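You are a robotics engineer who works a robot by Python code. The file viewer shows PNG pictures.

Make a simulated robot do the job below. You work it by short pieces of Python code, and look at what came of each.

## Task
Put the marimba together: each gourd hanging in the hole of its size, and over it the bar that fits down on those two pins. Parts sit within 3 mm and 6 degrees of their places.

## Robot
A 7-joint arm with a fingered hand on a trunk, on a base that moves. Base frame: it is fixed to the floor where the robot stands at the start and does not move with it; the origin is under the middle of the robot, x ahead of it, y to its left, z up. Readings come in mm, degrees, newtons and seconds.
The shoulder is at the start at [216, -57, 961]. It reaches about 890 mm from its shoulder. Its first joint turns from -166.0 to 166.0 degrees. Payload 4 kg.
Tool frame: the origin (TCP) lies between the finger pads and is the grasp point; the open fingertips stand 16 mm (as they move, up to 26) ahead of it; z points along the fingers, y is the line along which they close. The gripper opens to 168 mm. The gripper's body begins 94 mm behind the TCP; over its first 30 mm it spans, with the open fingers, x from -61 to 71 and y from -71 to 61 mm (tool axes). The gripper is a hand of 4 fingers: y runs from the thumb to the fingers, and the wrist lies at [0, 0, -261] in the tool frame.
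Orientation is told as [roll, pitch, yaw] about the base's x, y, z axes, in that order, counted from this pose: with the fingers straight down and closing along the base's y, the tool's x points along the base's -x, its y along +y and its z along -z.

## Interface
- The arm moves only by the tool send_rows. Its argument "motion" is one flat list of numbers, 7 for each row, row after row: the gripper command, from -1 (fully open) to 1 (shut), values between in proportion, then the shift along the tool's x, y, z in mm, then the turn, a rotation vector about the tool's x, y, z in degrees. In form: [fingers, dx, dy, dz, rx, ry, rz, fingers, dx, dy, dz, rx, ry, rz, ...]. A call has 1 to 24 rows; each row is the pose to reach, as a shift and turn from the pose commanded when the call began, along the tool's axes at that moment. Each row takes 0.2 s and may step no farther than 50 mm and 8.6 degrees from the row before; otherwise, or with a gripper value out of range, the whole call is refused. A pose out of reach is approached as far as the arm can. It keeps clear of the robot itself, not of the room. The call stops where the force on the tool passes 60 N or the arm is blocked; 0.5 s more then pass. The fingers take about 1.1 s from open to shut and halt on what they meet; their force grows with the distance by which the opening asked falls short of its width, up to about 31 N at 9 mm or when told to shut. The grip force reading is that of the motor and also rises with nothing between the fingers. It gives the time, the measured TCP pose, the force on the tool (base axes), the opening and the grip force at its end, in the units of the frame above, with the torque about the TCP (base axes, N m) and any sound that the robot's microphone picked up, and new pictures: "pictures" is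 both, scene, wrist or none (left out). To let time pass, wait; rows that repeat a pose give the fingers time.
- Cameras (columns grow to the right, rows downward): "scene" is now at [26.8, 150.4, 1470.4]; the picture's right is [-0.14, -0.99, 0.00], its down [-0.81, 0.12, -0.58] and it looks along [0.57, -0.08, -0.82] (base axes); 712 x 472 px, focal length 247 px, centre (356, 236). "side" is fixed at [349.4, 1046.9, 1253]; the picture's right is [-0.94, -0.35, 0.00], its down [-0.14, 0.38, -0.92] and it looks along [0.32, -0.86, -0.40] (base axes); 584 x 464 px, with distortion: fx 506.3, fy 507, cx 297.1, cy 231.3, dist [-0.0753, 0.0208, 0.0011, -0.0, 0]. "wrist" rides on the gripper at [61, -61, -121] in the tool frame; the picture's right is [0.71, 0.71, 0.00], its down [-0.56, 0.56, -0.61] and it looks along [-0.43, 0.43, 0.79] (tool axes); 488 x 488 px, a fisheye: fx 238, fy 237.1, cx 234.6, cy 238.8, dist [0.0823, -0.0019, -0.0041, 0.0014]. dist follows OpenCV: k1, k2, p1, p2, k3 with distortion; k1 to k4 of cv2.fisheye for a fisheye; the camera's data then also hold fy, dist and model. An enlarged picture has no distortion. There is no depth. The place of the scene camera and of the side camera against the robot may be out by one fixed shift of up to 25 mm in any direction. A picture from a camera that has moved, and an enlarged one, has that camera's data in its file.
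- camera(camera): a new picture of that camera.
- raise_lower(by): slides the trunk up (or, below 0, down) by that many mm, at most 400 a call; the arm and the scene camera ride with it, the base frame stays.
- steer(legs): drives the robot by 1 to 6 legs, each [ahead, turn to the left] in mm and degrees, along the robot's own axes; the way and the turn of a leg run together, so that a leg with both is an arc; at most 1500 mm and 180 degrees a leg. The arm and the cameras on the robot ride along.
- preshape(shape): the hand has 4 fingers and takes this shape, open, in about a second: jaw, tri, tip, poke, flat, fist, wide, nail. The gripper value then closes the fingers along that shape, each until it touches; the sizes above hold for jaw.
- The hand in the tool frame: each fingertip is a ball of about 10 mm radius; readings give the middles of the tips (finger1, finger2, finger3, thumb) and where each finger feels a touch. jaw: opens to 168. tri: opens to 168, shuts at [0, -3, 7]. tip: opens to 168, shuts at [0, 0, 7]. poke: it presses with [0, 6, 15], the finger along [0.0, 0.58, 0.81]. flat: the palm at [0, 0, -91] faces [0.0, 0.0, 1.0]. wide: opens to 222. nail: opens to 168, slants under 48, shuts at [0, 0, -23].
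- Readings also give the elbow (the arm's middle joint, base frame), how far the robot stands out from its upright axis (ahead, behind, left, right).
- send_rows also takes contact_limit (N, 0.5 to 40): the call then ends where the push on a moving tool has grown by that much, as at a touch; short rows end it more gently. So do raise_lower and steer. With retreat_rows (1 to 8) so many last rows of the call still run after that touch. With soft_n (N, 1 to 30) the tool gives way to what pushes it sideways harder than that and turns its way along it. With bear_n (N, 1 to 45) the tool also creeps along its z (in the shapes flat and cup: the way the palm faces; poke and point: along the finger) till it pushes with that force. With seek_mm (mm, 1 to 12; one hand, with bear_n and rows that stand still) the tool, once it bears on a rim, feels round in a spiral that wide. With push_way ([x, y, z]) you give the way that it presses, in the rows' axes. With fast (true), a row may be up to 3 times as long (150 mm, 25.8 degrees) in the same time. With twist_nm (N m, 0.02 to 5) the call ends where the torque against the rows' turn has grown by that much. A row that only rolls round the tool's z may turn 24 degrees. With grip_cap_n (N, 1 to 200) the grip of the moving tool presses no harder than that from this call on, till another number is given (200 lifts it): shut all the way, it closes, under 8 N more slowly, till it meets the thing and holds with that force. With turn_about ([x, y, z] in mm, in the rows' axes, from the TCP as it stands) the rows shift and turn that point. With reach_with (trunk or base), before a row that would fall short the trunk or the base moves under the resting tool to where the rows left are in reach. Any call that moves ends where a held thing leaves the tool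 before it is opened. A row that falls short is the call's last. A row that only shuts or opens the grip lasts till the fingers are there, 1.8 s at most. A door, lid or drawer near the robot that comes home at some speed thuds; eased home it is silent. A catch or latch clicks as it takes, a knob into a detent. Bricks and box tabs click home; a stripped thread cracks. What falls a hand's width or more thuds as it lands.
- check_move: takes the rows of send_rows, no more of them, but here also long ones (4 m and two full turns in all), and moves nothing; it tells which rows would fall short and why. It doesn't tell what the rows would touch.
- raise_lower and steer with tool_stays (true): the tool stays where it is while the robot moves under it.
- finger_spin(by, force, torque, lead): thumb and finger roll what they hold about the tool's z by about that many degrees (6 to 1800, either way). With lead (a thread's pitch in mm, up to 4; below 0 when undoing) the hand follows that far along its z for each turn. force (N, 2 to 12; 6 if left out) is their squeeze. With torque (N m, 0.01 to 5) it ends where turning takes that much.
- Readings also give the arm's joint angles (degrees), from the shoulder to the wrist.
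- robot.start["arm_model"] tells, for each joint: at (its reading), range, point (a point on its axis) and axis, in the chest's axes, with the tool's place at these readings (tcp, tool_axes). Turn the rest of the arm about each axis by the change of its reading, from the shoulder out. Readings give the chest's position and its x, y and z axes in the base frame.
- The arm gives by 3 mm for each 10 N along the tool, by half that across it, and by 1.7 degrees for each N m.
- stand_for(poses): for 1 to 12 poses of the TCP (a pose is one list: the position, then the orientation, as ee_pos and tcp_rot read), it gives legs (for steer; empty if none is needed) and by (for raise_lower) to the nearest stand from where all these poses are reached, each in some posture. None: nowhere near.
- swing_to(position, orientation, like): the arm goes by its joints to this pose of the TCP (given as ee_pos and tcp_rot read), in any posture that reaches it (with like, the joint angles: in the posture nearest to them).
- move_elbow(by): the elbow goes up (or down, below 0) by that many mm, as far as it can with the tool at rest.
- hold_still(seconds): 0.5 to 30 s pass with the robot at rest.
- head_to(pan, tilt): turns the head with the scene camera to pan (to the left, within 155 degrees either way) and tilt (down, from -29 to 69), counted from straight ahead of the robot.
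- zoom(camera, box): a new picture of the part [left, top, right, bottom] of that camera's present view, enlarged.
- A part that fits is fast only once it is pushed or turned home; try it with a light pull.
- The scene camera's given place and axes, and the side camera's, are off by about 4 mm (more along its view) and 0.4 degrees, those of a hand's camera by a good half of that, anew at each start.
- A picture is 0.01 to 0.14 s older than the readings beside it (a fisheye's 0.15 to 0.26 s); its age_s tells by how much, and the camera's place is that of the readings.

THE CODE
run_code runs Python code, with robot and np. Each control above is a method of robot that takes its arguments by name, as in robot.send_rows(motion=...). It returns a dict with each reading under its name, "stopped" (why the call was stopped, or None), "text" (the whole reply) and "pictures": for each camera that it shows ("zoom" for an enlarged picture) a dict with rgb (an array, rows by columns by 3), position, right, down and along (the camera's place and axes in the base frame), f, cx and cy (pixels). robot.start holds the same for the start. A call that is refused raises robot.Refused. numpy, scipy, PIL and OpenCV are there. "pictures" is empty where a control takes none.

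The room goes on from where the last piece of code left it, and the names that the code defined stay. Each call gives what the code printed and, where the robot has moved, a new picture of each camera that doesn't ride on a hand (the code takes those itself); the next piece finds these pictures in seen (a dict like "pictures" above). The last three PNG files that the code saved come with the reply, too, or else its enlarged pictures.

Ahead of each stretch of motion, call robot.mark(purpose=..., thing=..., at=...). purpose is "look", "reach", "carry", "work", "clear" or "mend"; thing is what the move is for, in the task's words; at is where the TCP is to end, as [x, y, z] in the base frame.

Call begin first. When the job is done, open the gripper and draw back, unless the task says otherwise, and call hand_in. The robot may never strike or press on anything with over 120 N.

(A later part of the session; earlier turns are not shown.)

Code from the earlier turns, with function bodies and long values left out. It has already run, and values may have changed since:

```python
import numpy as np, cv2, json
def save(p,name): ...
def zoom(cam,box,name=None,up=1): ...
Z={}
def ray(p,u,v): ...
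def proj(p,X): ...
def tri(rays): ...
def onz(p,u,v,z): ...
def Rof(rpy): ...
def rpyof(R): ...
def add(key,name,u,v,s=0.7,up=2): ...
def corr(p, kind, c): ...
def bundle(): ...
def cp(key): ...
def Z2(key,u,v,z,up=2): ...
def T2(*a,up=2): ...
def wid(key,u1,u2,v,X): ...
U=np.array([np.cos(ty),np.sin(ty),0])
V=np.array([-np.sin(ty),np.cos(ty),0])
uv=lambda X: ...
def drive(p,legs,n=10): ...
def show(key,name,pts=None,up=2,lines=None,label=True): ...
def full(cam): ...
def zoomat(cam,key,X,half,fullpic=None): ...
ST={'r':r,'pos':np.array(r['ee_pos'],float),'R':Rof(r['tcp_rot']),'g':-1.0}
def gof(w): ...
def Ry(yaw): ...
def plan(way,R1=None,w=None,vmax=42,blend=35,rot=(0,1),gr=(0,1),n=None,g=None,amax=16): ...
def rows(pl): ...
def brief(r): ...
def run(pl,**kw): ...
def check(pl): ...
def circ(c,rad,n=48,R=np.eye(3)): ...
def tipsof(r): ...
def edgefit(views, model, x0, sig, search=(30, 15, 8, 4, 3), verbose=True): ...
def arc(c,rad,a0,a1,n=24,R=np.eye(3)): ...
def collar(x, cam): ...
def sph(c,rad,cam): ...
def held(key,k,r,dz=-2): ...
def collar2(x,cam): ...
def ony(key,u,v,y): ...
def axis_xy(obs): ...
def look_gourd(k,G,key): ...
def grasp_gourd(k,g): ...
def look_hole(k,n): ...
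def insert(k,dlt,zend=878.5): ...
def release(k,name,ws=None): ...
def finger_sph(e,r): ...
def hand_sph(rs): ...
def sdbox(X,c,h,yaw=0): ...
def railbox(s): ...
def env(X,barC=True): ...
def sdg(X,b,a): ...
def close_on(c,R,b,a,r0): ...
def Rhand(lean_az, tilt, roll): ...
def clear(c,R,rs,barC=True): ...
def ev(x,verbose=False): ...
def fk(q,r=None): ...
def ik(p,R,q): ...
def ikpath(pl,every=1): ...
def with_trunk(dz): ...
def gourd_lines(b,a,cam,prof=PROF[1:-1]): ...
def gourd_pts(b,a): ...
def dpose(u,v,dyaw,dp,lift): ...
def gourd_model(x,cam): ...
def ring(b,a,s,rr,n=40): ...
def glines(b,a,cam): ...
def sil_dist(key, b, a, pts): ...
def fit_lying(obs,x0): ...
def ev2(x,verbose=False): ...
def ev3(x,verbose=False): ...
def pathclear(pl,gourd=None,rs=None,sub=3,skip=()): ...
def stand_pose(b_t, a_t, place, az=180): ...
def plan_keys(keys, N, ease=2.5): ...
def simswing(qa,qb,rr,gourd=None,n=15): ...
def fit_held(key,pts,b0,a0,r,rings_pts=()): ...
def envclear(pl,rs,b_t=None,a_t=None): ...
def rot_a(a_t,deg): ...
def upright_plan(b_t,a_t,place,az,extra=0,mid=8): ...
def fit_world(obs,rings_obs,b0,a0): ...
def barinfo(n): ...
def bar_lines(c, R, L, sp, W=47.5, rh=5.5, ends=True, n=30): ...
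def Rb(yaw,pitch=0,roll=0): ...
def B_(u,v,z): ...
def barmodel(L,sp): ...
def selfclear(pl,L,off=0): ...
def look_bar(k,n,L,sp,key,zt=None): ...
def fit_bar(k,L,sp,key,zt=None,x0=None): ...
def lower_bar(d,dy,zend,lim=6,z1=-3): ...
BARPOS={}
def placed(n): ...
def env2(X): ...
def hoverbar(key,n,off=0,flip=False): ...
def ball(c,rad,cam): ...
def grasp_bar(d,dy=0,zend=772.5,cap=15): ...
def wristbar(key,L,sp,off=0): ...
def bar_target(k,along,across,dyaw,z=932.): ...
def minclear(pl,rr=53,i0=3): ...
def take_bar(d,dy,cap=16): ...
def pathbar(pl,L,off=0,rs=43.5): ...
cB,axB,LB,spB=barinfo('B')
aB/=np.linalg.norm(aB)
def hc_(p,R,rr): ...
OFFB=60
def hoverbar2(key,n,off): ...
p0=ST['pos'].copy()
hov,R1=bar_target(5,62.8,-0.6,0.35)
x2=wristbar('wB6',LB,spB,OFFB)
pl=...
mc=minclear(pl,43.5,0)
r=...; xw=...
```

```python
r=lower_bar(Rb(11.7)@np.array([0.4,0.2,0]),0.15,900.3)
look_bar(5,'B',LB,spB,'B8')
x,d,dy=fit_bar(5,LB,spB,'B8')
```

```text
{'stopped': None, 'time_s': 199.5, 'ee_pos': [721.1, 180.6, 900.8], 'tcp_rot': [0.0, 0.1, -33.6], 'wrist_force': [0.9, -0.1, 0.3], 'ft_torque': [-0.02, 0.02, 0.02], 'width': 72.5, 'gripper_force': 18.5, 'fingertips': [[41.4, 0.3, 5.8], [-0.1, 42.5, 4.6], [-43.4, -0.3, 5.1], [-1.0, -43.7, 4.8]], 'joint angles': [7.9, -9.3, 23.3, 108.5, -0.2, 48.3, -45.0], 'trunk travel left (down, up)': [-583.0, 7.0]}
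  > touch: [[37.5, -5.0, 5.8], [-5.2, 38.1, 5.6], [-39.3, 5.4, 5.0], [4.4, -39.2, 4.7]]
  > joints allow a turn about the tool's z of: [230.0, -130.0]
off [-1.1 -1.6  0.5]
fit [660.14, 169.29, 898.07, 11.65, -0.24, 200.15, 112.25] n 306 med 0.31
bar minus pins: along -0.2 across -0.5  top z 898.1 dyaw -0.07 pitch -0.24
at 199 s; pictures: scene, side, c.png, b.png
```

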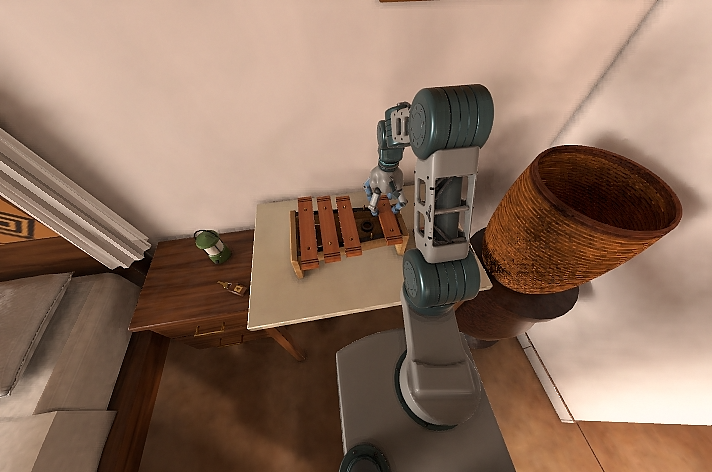

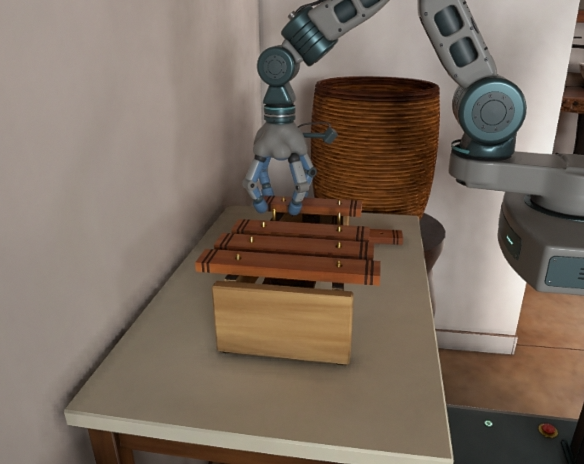

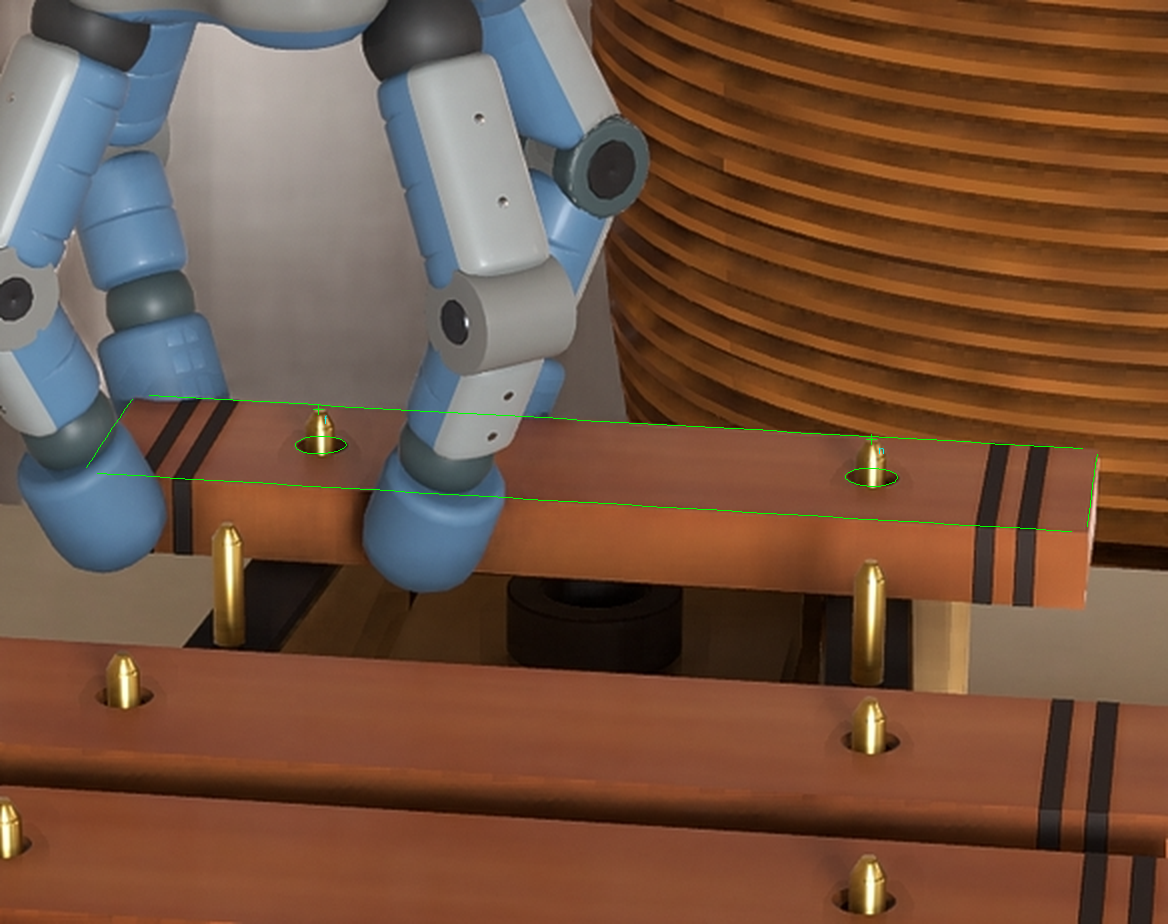

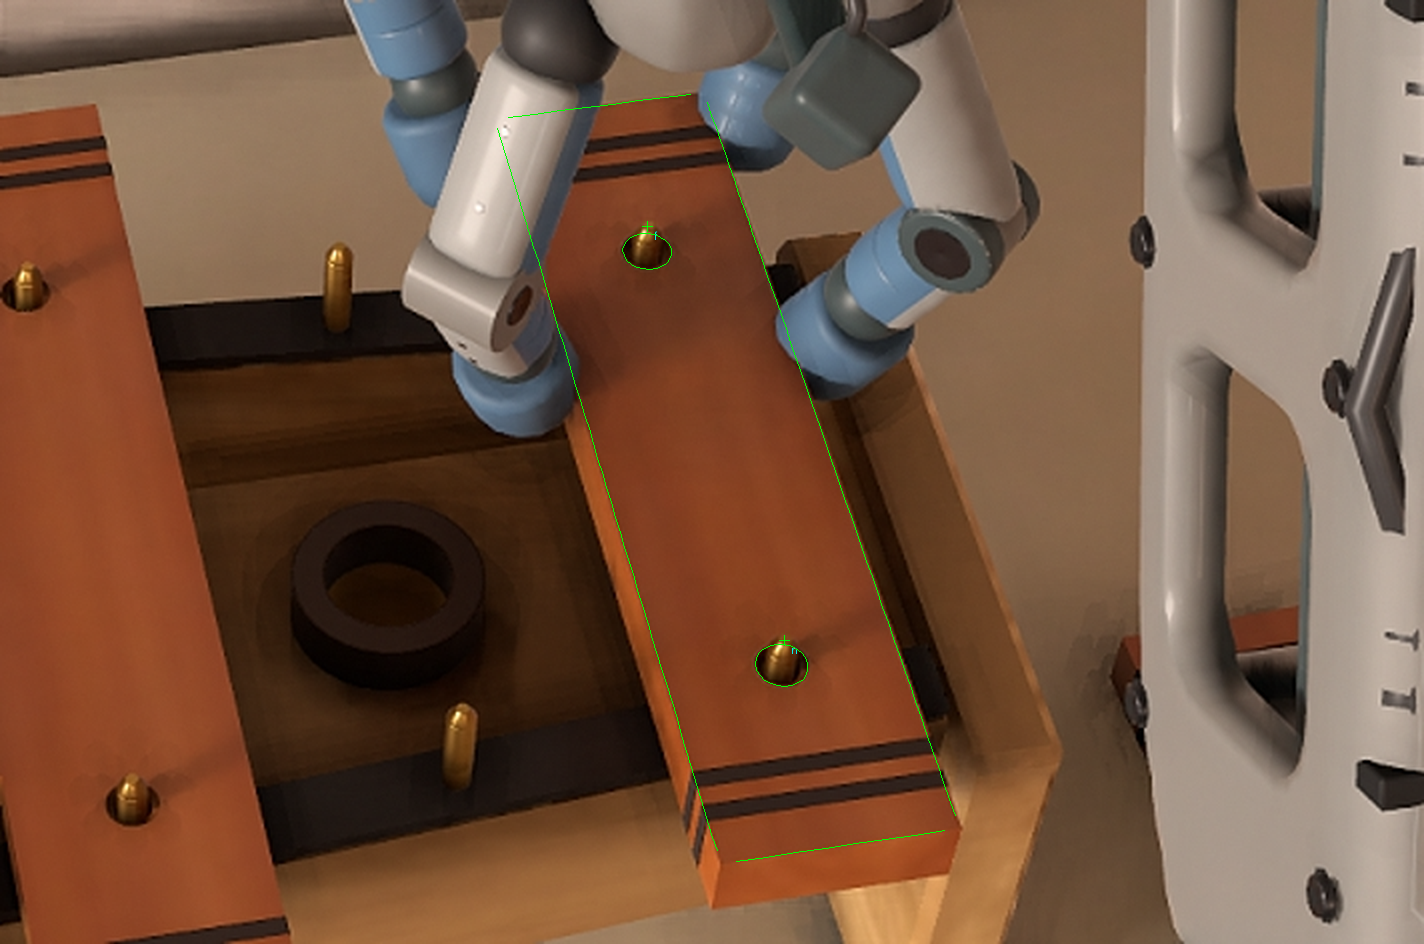

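```python
placed('B')
robot.mark(purpose='clear',thing='shortest bar',at=(ST['pos']+[0,0,45]).tolist())
p0=ST['pos']+[0,0,1.8]
r=run([(p0,ST['R'],gof(78)),(p0,ST['R'],gof(85))])
cD,axD,LD,spD=barinfo('D'); hov=np.r_[cD[:2]+[0,-0.5],810]
pl=plan([np.r_[p0[:2],950],np.r_[(cD-3*V)[:2],950],hov],Ry(axD-45),w=88,blend=[22,55],gr=(0.2,0.8),vmax=42,amax=12)
check(pl); pathclear(pl); mc=minclear(pl,53,2)
if mc>12:
    robot.mark(purpose='reach',thing='second shortest bar',at=[float(cD[0]),float(cD[1]),777.])
    r=run(pl)
    x,d,dy,Rh=hoverbar2('wD3','D',0)
    Z['wD']=full('wrist'); show('wD','b.png')
```

```text
{'stopped': None, 'time_s': 200.7, 'ee_pos': [722.4, 182.0, 901.8], 'tcp_rot': [0.0, 0.1, -33.6], 'wrist_force': [0.4, 0.1, -0.7], 'ft_torque': [0.04, 0.01, 0.01], 'width': 84.4, 'gripper_force': 0.1, 'fingertips': [[51.8, -0.6, 7.7], [0.2, 51.7, 7.3], [-52.2, 0.2, 7.3], [-0.1, -52.6, 6.9]], 'joint angles': [7.9, -9.3, 23.3, 108.2, -0.3, 48.6, -45.0], 'trunk travel left (down, up)': [-583.0, 7.0]}
  > joints allow a turn about the tool's z of: [230.0, -130.0]
off [ 0.2 -0.2 -0.3]
13 rows every row is in reach
fingertips at the last pose, as now bent (base frame): [[562.0, 30.0, 803.0], [633.0, 48.0, 803.0], [651.0, -23.0, 803.0], [580.0, -41.0, 803.0]]
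{'table': (35.3, 12), 'endR': (9.4, 0), 'railf': (15.3, 0), 'shelf': (29.9, 0), 'pins': (27.1, 3), 'barD': (22.9, 12), 'barB': (4.1, 0)}
{'endR': 21.9, 'pins': 27.2, 'barD': 22.6}
{'stopped': None, 'time_s': 203.6, 'ee_pos': [607.6, 3.3, 807.8], 'tcp_rot': [0.2, 0.1, -30.9], 'wrist_force': [0.2, 0.7, -0.4], 'ft_torque': [-0.01, 0.03, 0.0], 'width': 86.9, 'gripper_force': 0.0, 'fingertips': [[52.5, 0.2, 6.9], [0.1, 52.6, 7.2], [-53.2, 0.2, 6.9], [0.4, -53.1, 7.5]], 'joint angles': [27.8, -7.7, 22.9, 137.1, -0.2, 20.0, -69.4], 'trunk travel left (down, up)': [-583.0, 7.0]}
  > joints allow a turn about the tool's z of: [260.0, -110.0]
off [-0.8 -1.5 -2.2]
bar minus hand: along -2.3 across -0.7 up -32.6 dyaw -0.00 top z 775.1 bar minus P [-3.2 -2.1  1.4] P minus ee [  1.3   1.7 -34.2]
at 204 s; pictures: scene, side, a.png, b.png
```

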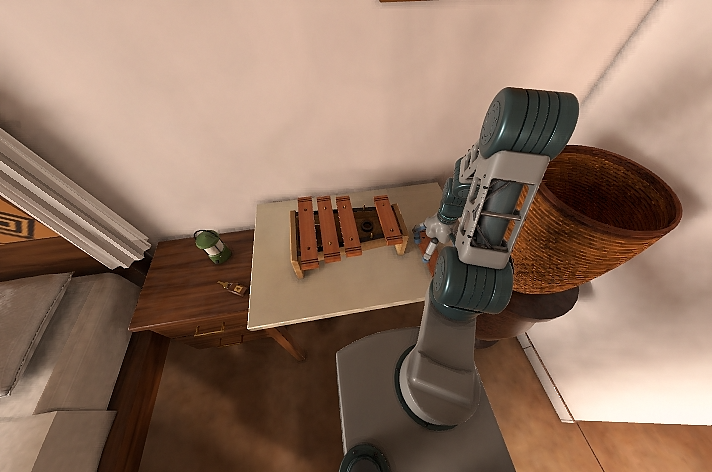

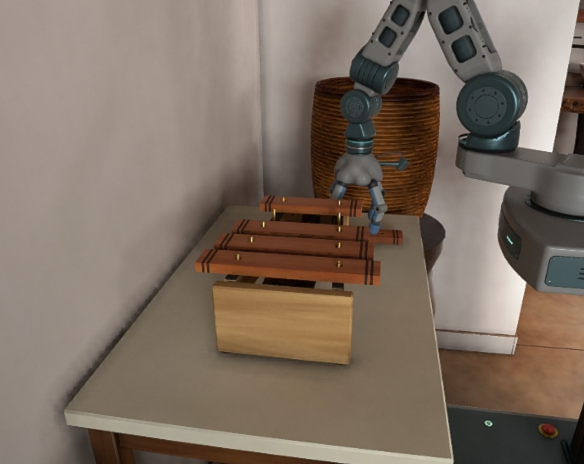

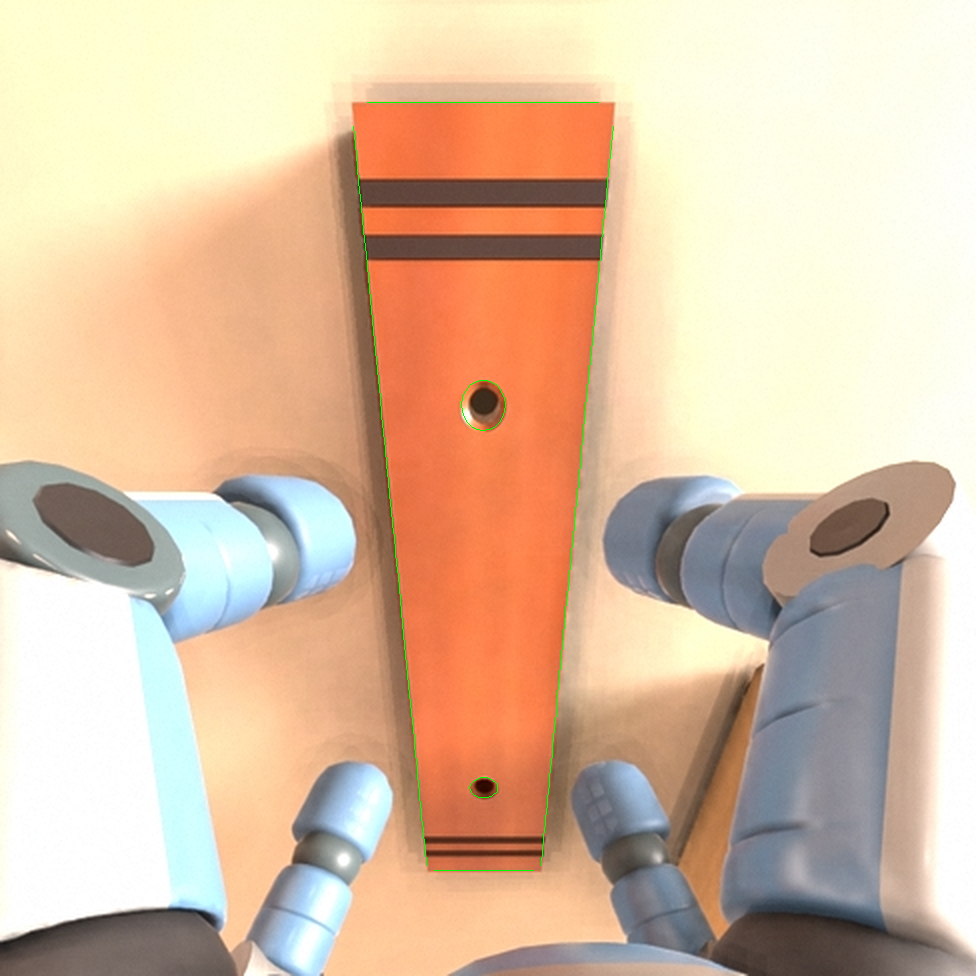

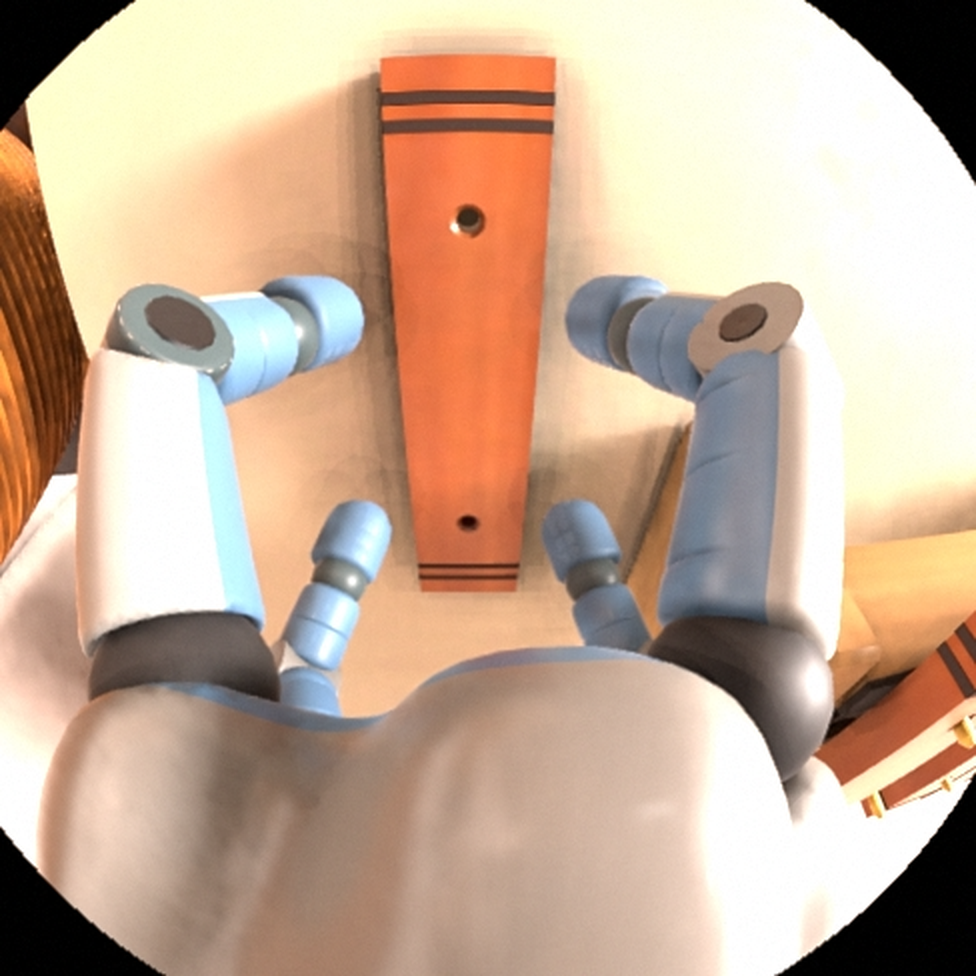

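```python
r,ok=take_bar(Rh@[0,0.6,0],0.0); print(ok)
xw=wristbar('wD5',LD,spD,0)
BD=BARPOS.pop('D'); p0=ST['pos'].copy()
hov,R1=bar_target(4,0.8,-1.4,0.35)
pl=plan([np.r_[p0[:2],955],np.r_[hov[:2],955],hov],R1,blend=[45,18],vmax=36,amax=11,rot=(0.33,0.9))
check(pl); pathbar(pl,LD)
```

```text
{'stopped': "stopped in row 8: the force on the tool changed by as much as was asked; the commanded pose now lies on the row's line, as far along as the tool got", 'time_s': 206.0, 'ee_pos': [606.5, 3.3, 778.0], 'tcp_rot': [0.1, 0.0, -30.9], 'wrist_force': [0.8, -0.1, 1.4], 'ft_torque': [-0.01, 0.03, 0.03], 'width': 87.1, 'gripper_force': 0.1, 'fingertips': [[52.5, 0.2, 6.9], [0.1, 52.6, 7.2], [-53.3, -0.7, 6.3], [0.4, -53.1, 7.5]], 'joint angles': [27.7, -7.7, 30.1, 136.1, -0.2, 13.9, -69.3], 'trunk travel left (down, up)': [-583.0, 7.0]}
  > touch: [-, -, -, [-1.8, -57.1, 16.6]]
  > joints allow a turn about the tool's z of: [260.0, -110.0]
  > stopped in row 8: the force on the tool changed by as much as was asked; the commanded pose now lies on the row's line, as far along as the tool got
off [-1.8 -2.1  3. ]
{'stopped': None, 'time_s': 206.9, 'ee_pos': [606.4, 3.4, 778.3], 'tcp_rot': [0.2, 0.0, -30.9], 'wrist_force': [-0.6, 0.4, -0.2], 'ft_torque': [-0.03, -0.03, -0.05], 'width': 72.7, 'gripper_force': 16.4, 'fingertips': [[43.1, -0.3, 5.9], [-0.2, 43.1, 6.4], [-44.0, -0.1, 5.7], [-0.2, -43.8, 4.3]], 'joint angles': [27.8, -7.7, 29.9, 136.3, -0.2, 13.8, -69.3], 'trunk travel left (down, up)': [-583.0, 7.0]}
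  > mean force: [0.01, 0.26, 0.11]
  > touch: [[38.9, -5.2, 5.5], [-4.3, 38.5, 5.8], [-38.8, 5.4, 6.5], [5.8, -40.4, 5.2]]
  > joints allow a turn about the tool's z of: [260.0, -110.0]
off [-0.1  0.1 -0.3]
True
bar in hand: along -2.0 across -2.0 up(at hand) 1.4  dyaw 0.59 pitch 0.31 roll -0.04
15 rows every row is in reach
fingertips at the last pose, as now bent (base frame): [[612.0, 258.0, 925.0], [671.0, 270.0, 925.0], [684.0, 210.0, 925.0], [623.0, 198.0, 926.0]]
0 [ 596. -115.  785.] -31 bar {'table': 8} hand {'table': 10}
1 [ 596. -115.  803.] -31 bar {'table': 25} hand {}
2 [ 596. -115.  831.] -31 bar {} hand {}
3 [ 596. -115.  867.] -31 bar {} hand {}
4 [ 596. -115.  903.] -31 bar {} hand {}
5 [ 598. -109.  938.] -31 bar {} hand {}
6 [609. -80. 955.] -31 bar {} hand {}
7 [622. -47. 955.] -32 bar {} hand {}
8 [635. -13. 955.] -32 bar {} hand {}
9 [648.  20. 955.] -32 bar {'pins': 29} hand {}
10 [662.  54. 955.] -33 bar {'pins': 29} hand {}
11 [673.  82. 955.] -33 bar {'pins': 29} hand {}
12 [680. 101. 949.] -33 bar {'pins': 24} hand {}
13 [681. 103. 936.] -34 bar {'pins': 11, 'barA': 27, 'barB': 25} hand {}
14 [681. 103. 932.] -34 bar {'pins': 6, 'barA': 24, 'barB': 22} hand {'barA': 19, 'barB': 18}
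at 207 s; pictures: scene, side, a.png, b.png
```

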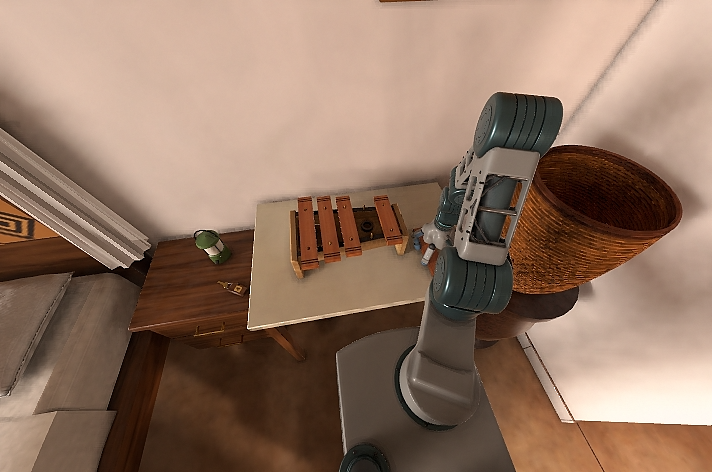

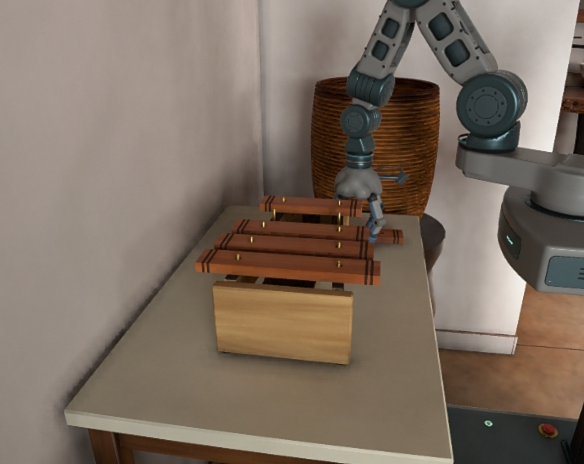

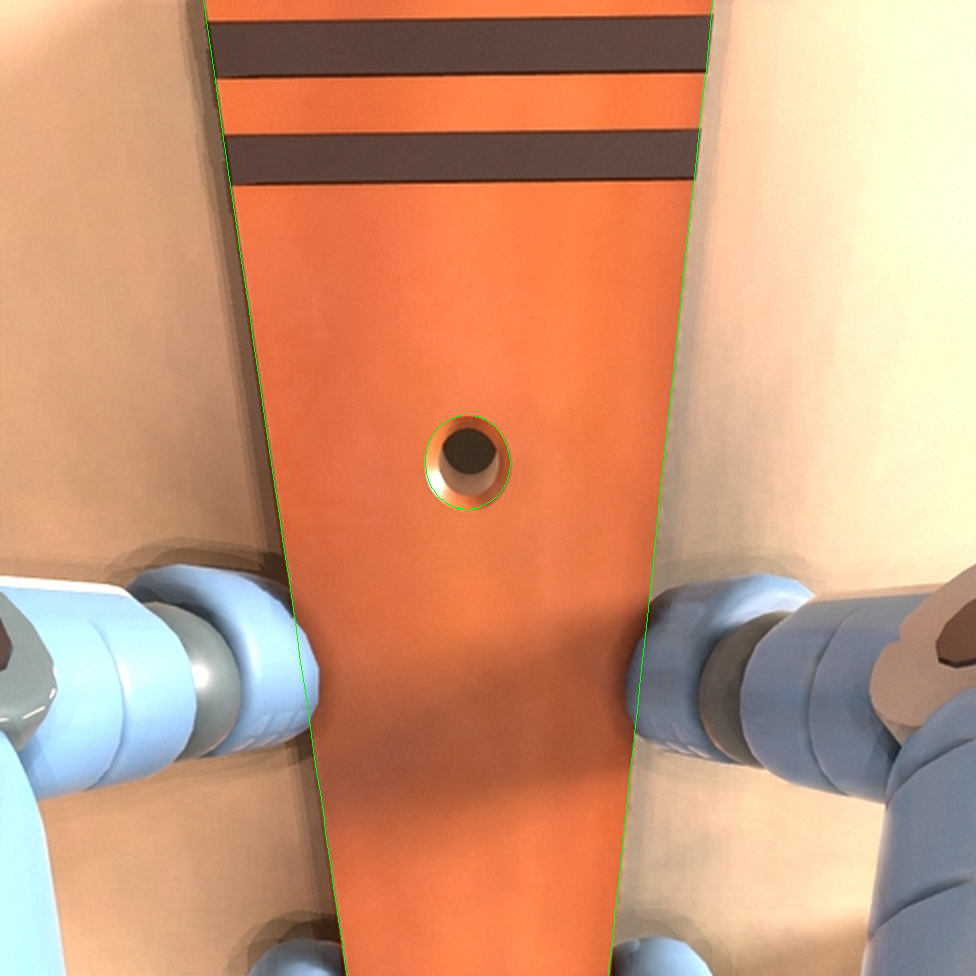

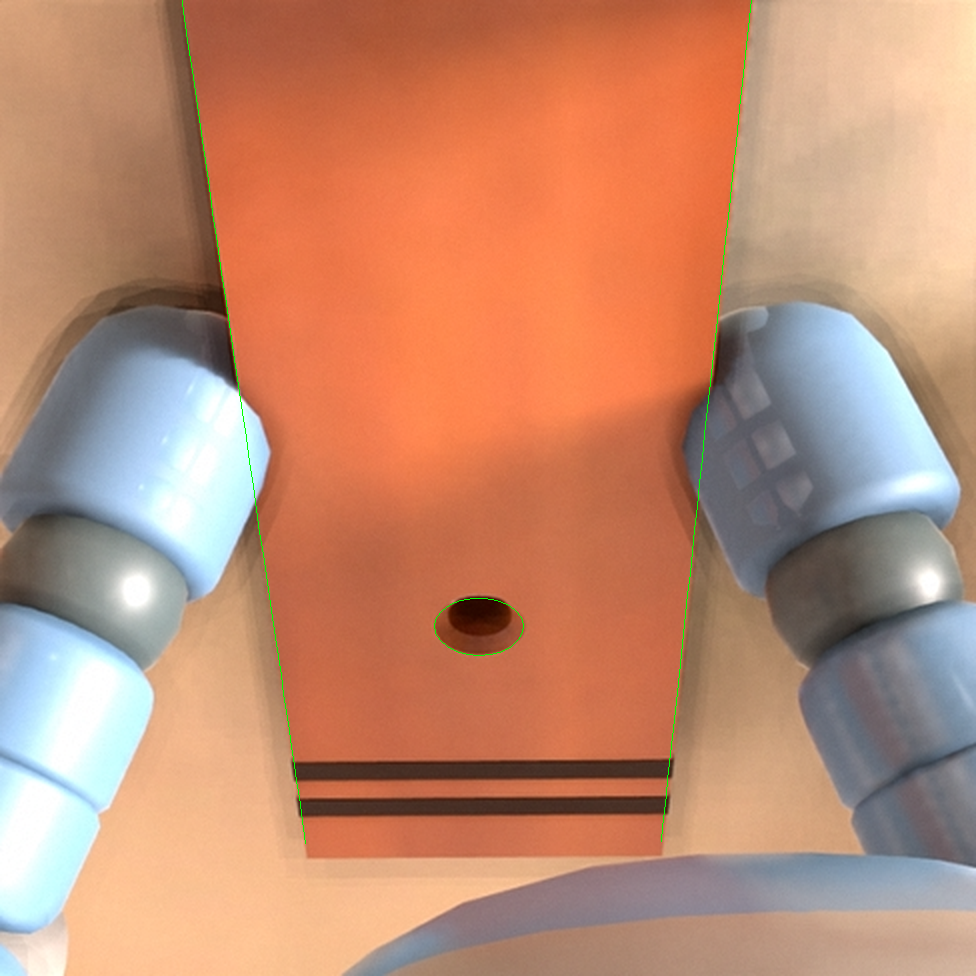

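```python
hov,R1=bar_target(4,0.3,-1.0,0.45)
pl=plan([np.r_[p0[:2],955],np.r_[hov[:2],955],hov],R1,blend=[45,18],vmax=36,amax=11,rot=(0.33,0.9))
robot.mark(purpose='carry',thing='second shortest bar',at=[float(hov[0]),float(hov[1]),914.])
r=run(pl)
xw=wristbar('wD7',LD,spD,0)
look_bar(4,'D',LD,spD,'D7')
x,d,dy=fit_bar(4,LD,spD,'D7')
```

```text
{'stopped': None, 'time_s': 210.4, 'ee_pos': [649.2, 235.5, 929.6], 'tcp_rot': [-0.2, -0.3, -33.6], 'wrist_force': [0.5, -1.1, -1.7], 'ft_torque': [0.0, 0.0, 0.02], 'width': 72.3, 'gripper_force': 15.5, 'fingertips': [[40.9, 0.2, 5.6], [-0.2, 43.1, 6.4], [-43.6, 0.0, 5.7], [-0.2, -43.8, 4.3]], 'joint angles': [1.1, -11.6, 8.9, 122.2, 0.4, 48.9, -36.4], 'trunk travel left (down, up)': [-583.0, 7.0]}
  > touch: [[37.9, -4.6, 6.2], [-5.4, 37.9, 6.3], [-38.9, 5.2, 5.6], [5.3, -39.6, 4.3]]
  > joints allow a turn about the tool's z of: [220.0, -140.0]
off [ 2.   1.8 -2.4]
bar in hand: along -1.7 across -2.0 up(at hand) 1.6  dyaw 0.62 pitch 0.38 roll -0.14
fit [648.92, 236.39, 927.48, 12.29, -0.04, 219.3, 122.29] n 261 med 0.45
bar minus pins: along 2.5 across 1.3  top z 927.5 dyaw 0.61 pitch -0.04
at 210 s; pictures: scene, side, a.png, c.png, b.png
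```

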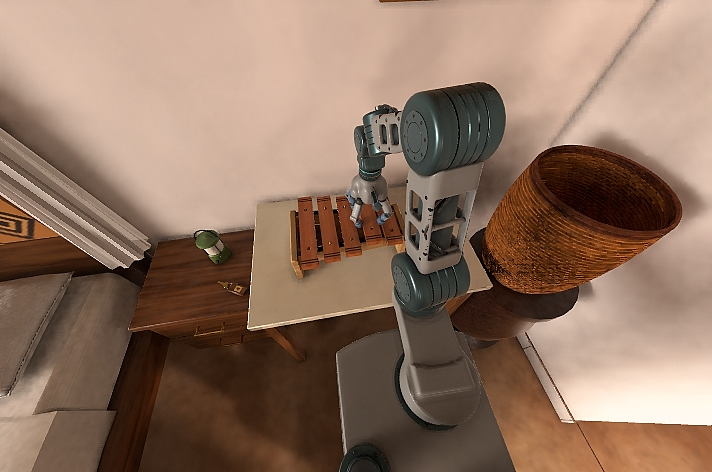

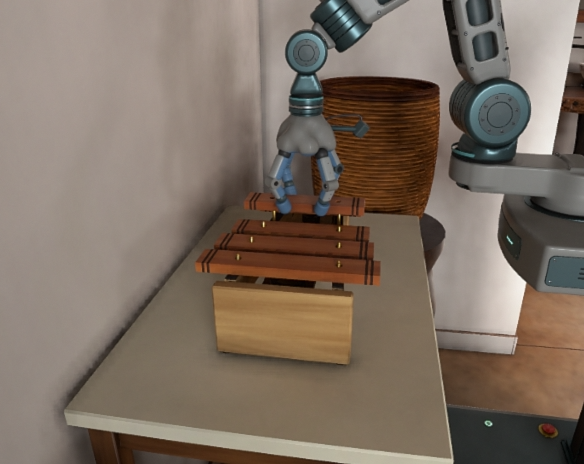

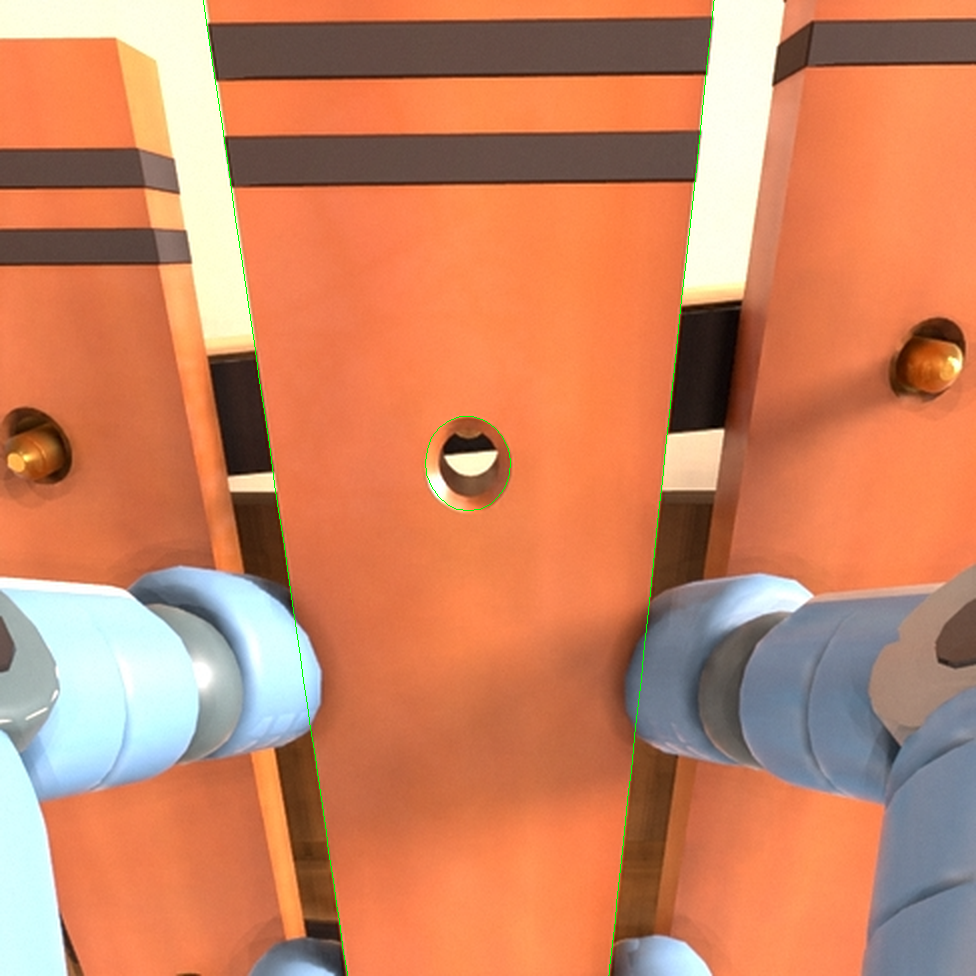

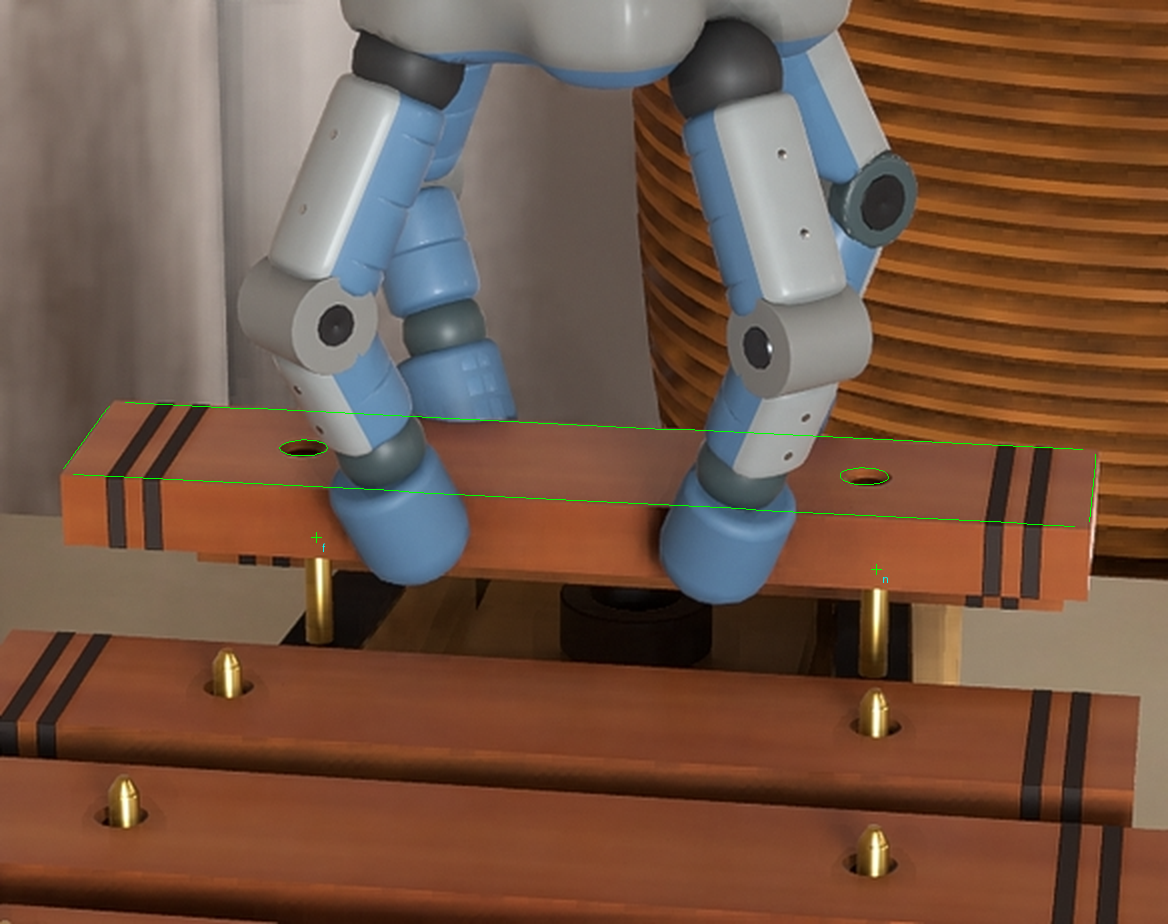

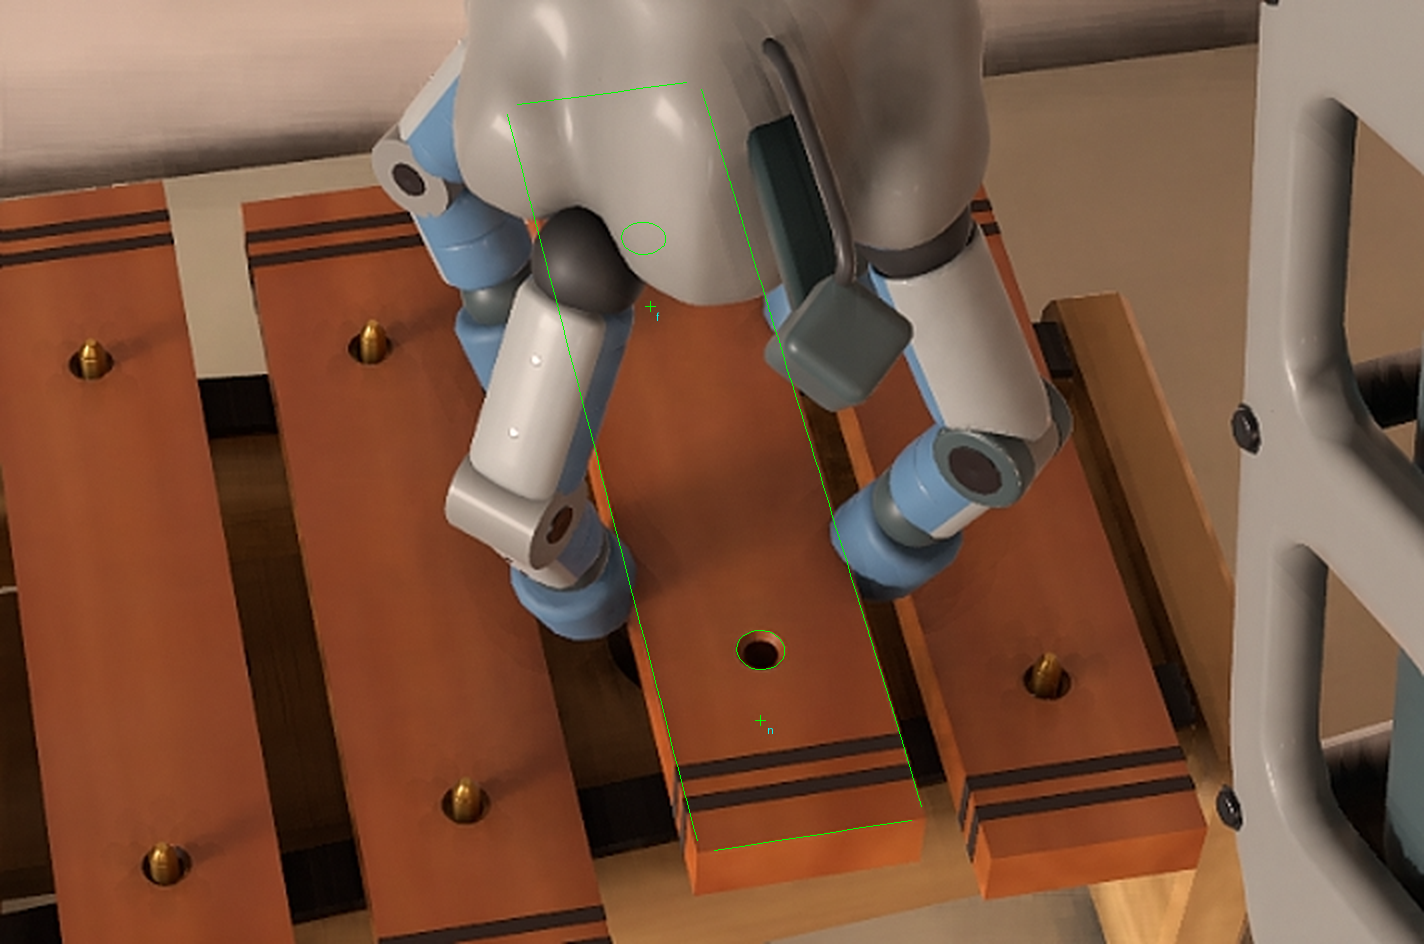

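```python
r=lower_bar(Rb(11.7)@np.array([-1.6,-0.7,0]),-0.4,914.5,lim=4)
xw=wristbar('wD8',LD,spD,0)
look_bar(4,'D',LD,spD,'D8')
x,d,dy=fit_bar(4,LD,spD,'D8')
```

```text
{'stopped': None, 'time_s': 212.1, 'ee_pos': [645.5, 234.6, 912.9], 'tcp_rot': [-0.2, -0.2, -33.8], 'wrist_force': [-0.4, -2.8, -0.5], 'ft_torque': [-0.02, 0.0, -0.08], 'width': 72.2, 'gripper_force': 16.0, 'fingertips': [[40.9, 0.2, 5.6], [-0.2, 43.1, 6.4], [-43.6, 0.0, 5.7], [-0.2, -43.8, 4.3]], 'joint angles': [1.1, -11.7, 10.7, 123.9, 0.4, 45.4, -36.1], 'trunk travel left (down, up)': [-583.0, 7.0]}
  > touch: [[37.3, -5.4, 6.2], [-4.7, 38.2, 6.5], [-39.7, 5.5, 5.6], [4.9, -40.0, 5.0]]
  > joints allow a turn about the tool's z of: [220.0, -150.0]
off [-0.3  1.9 -1.6]
bar in hand: along -3.1 across -2.1 up(at hand) 2.0  dyaw 0.65 pitch -0.07 roll 0.03
fit [646.39, 235.78, 910.25, 12.34, -0.07, 219.15, 122.7] n 252 med 0.47
bar minus pins: along -0.1 across 1.2  top z 910.2 dyaw 0.67 pitch -0.07
at 212 s; pictures: scene, side, a.png, c.png, b.png
```

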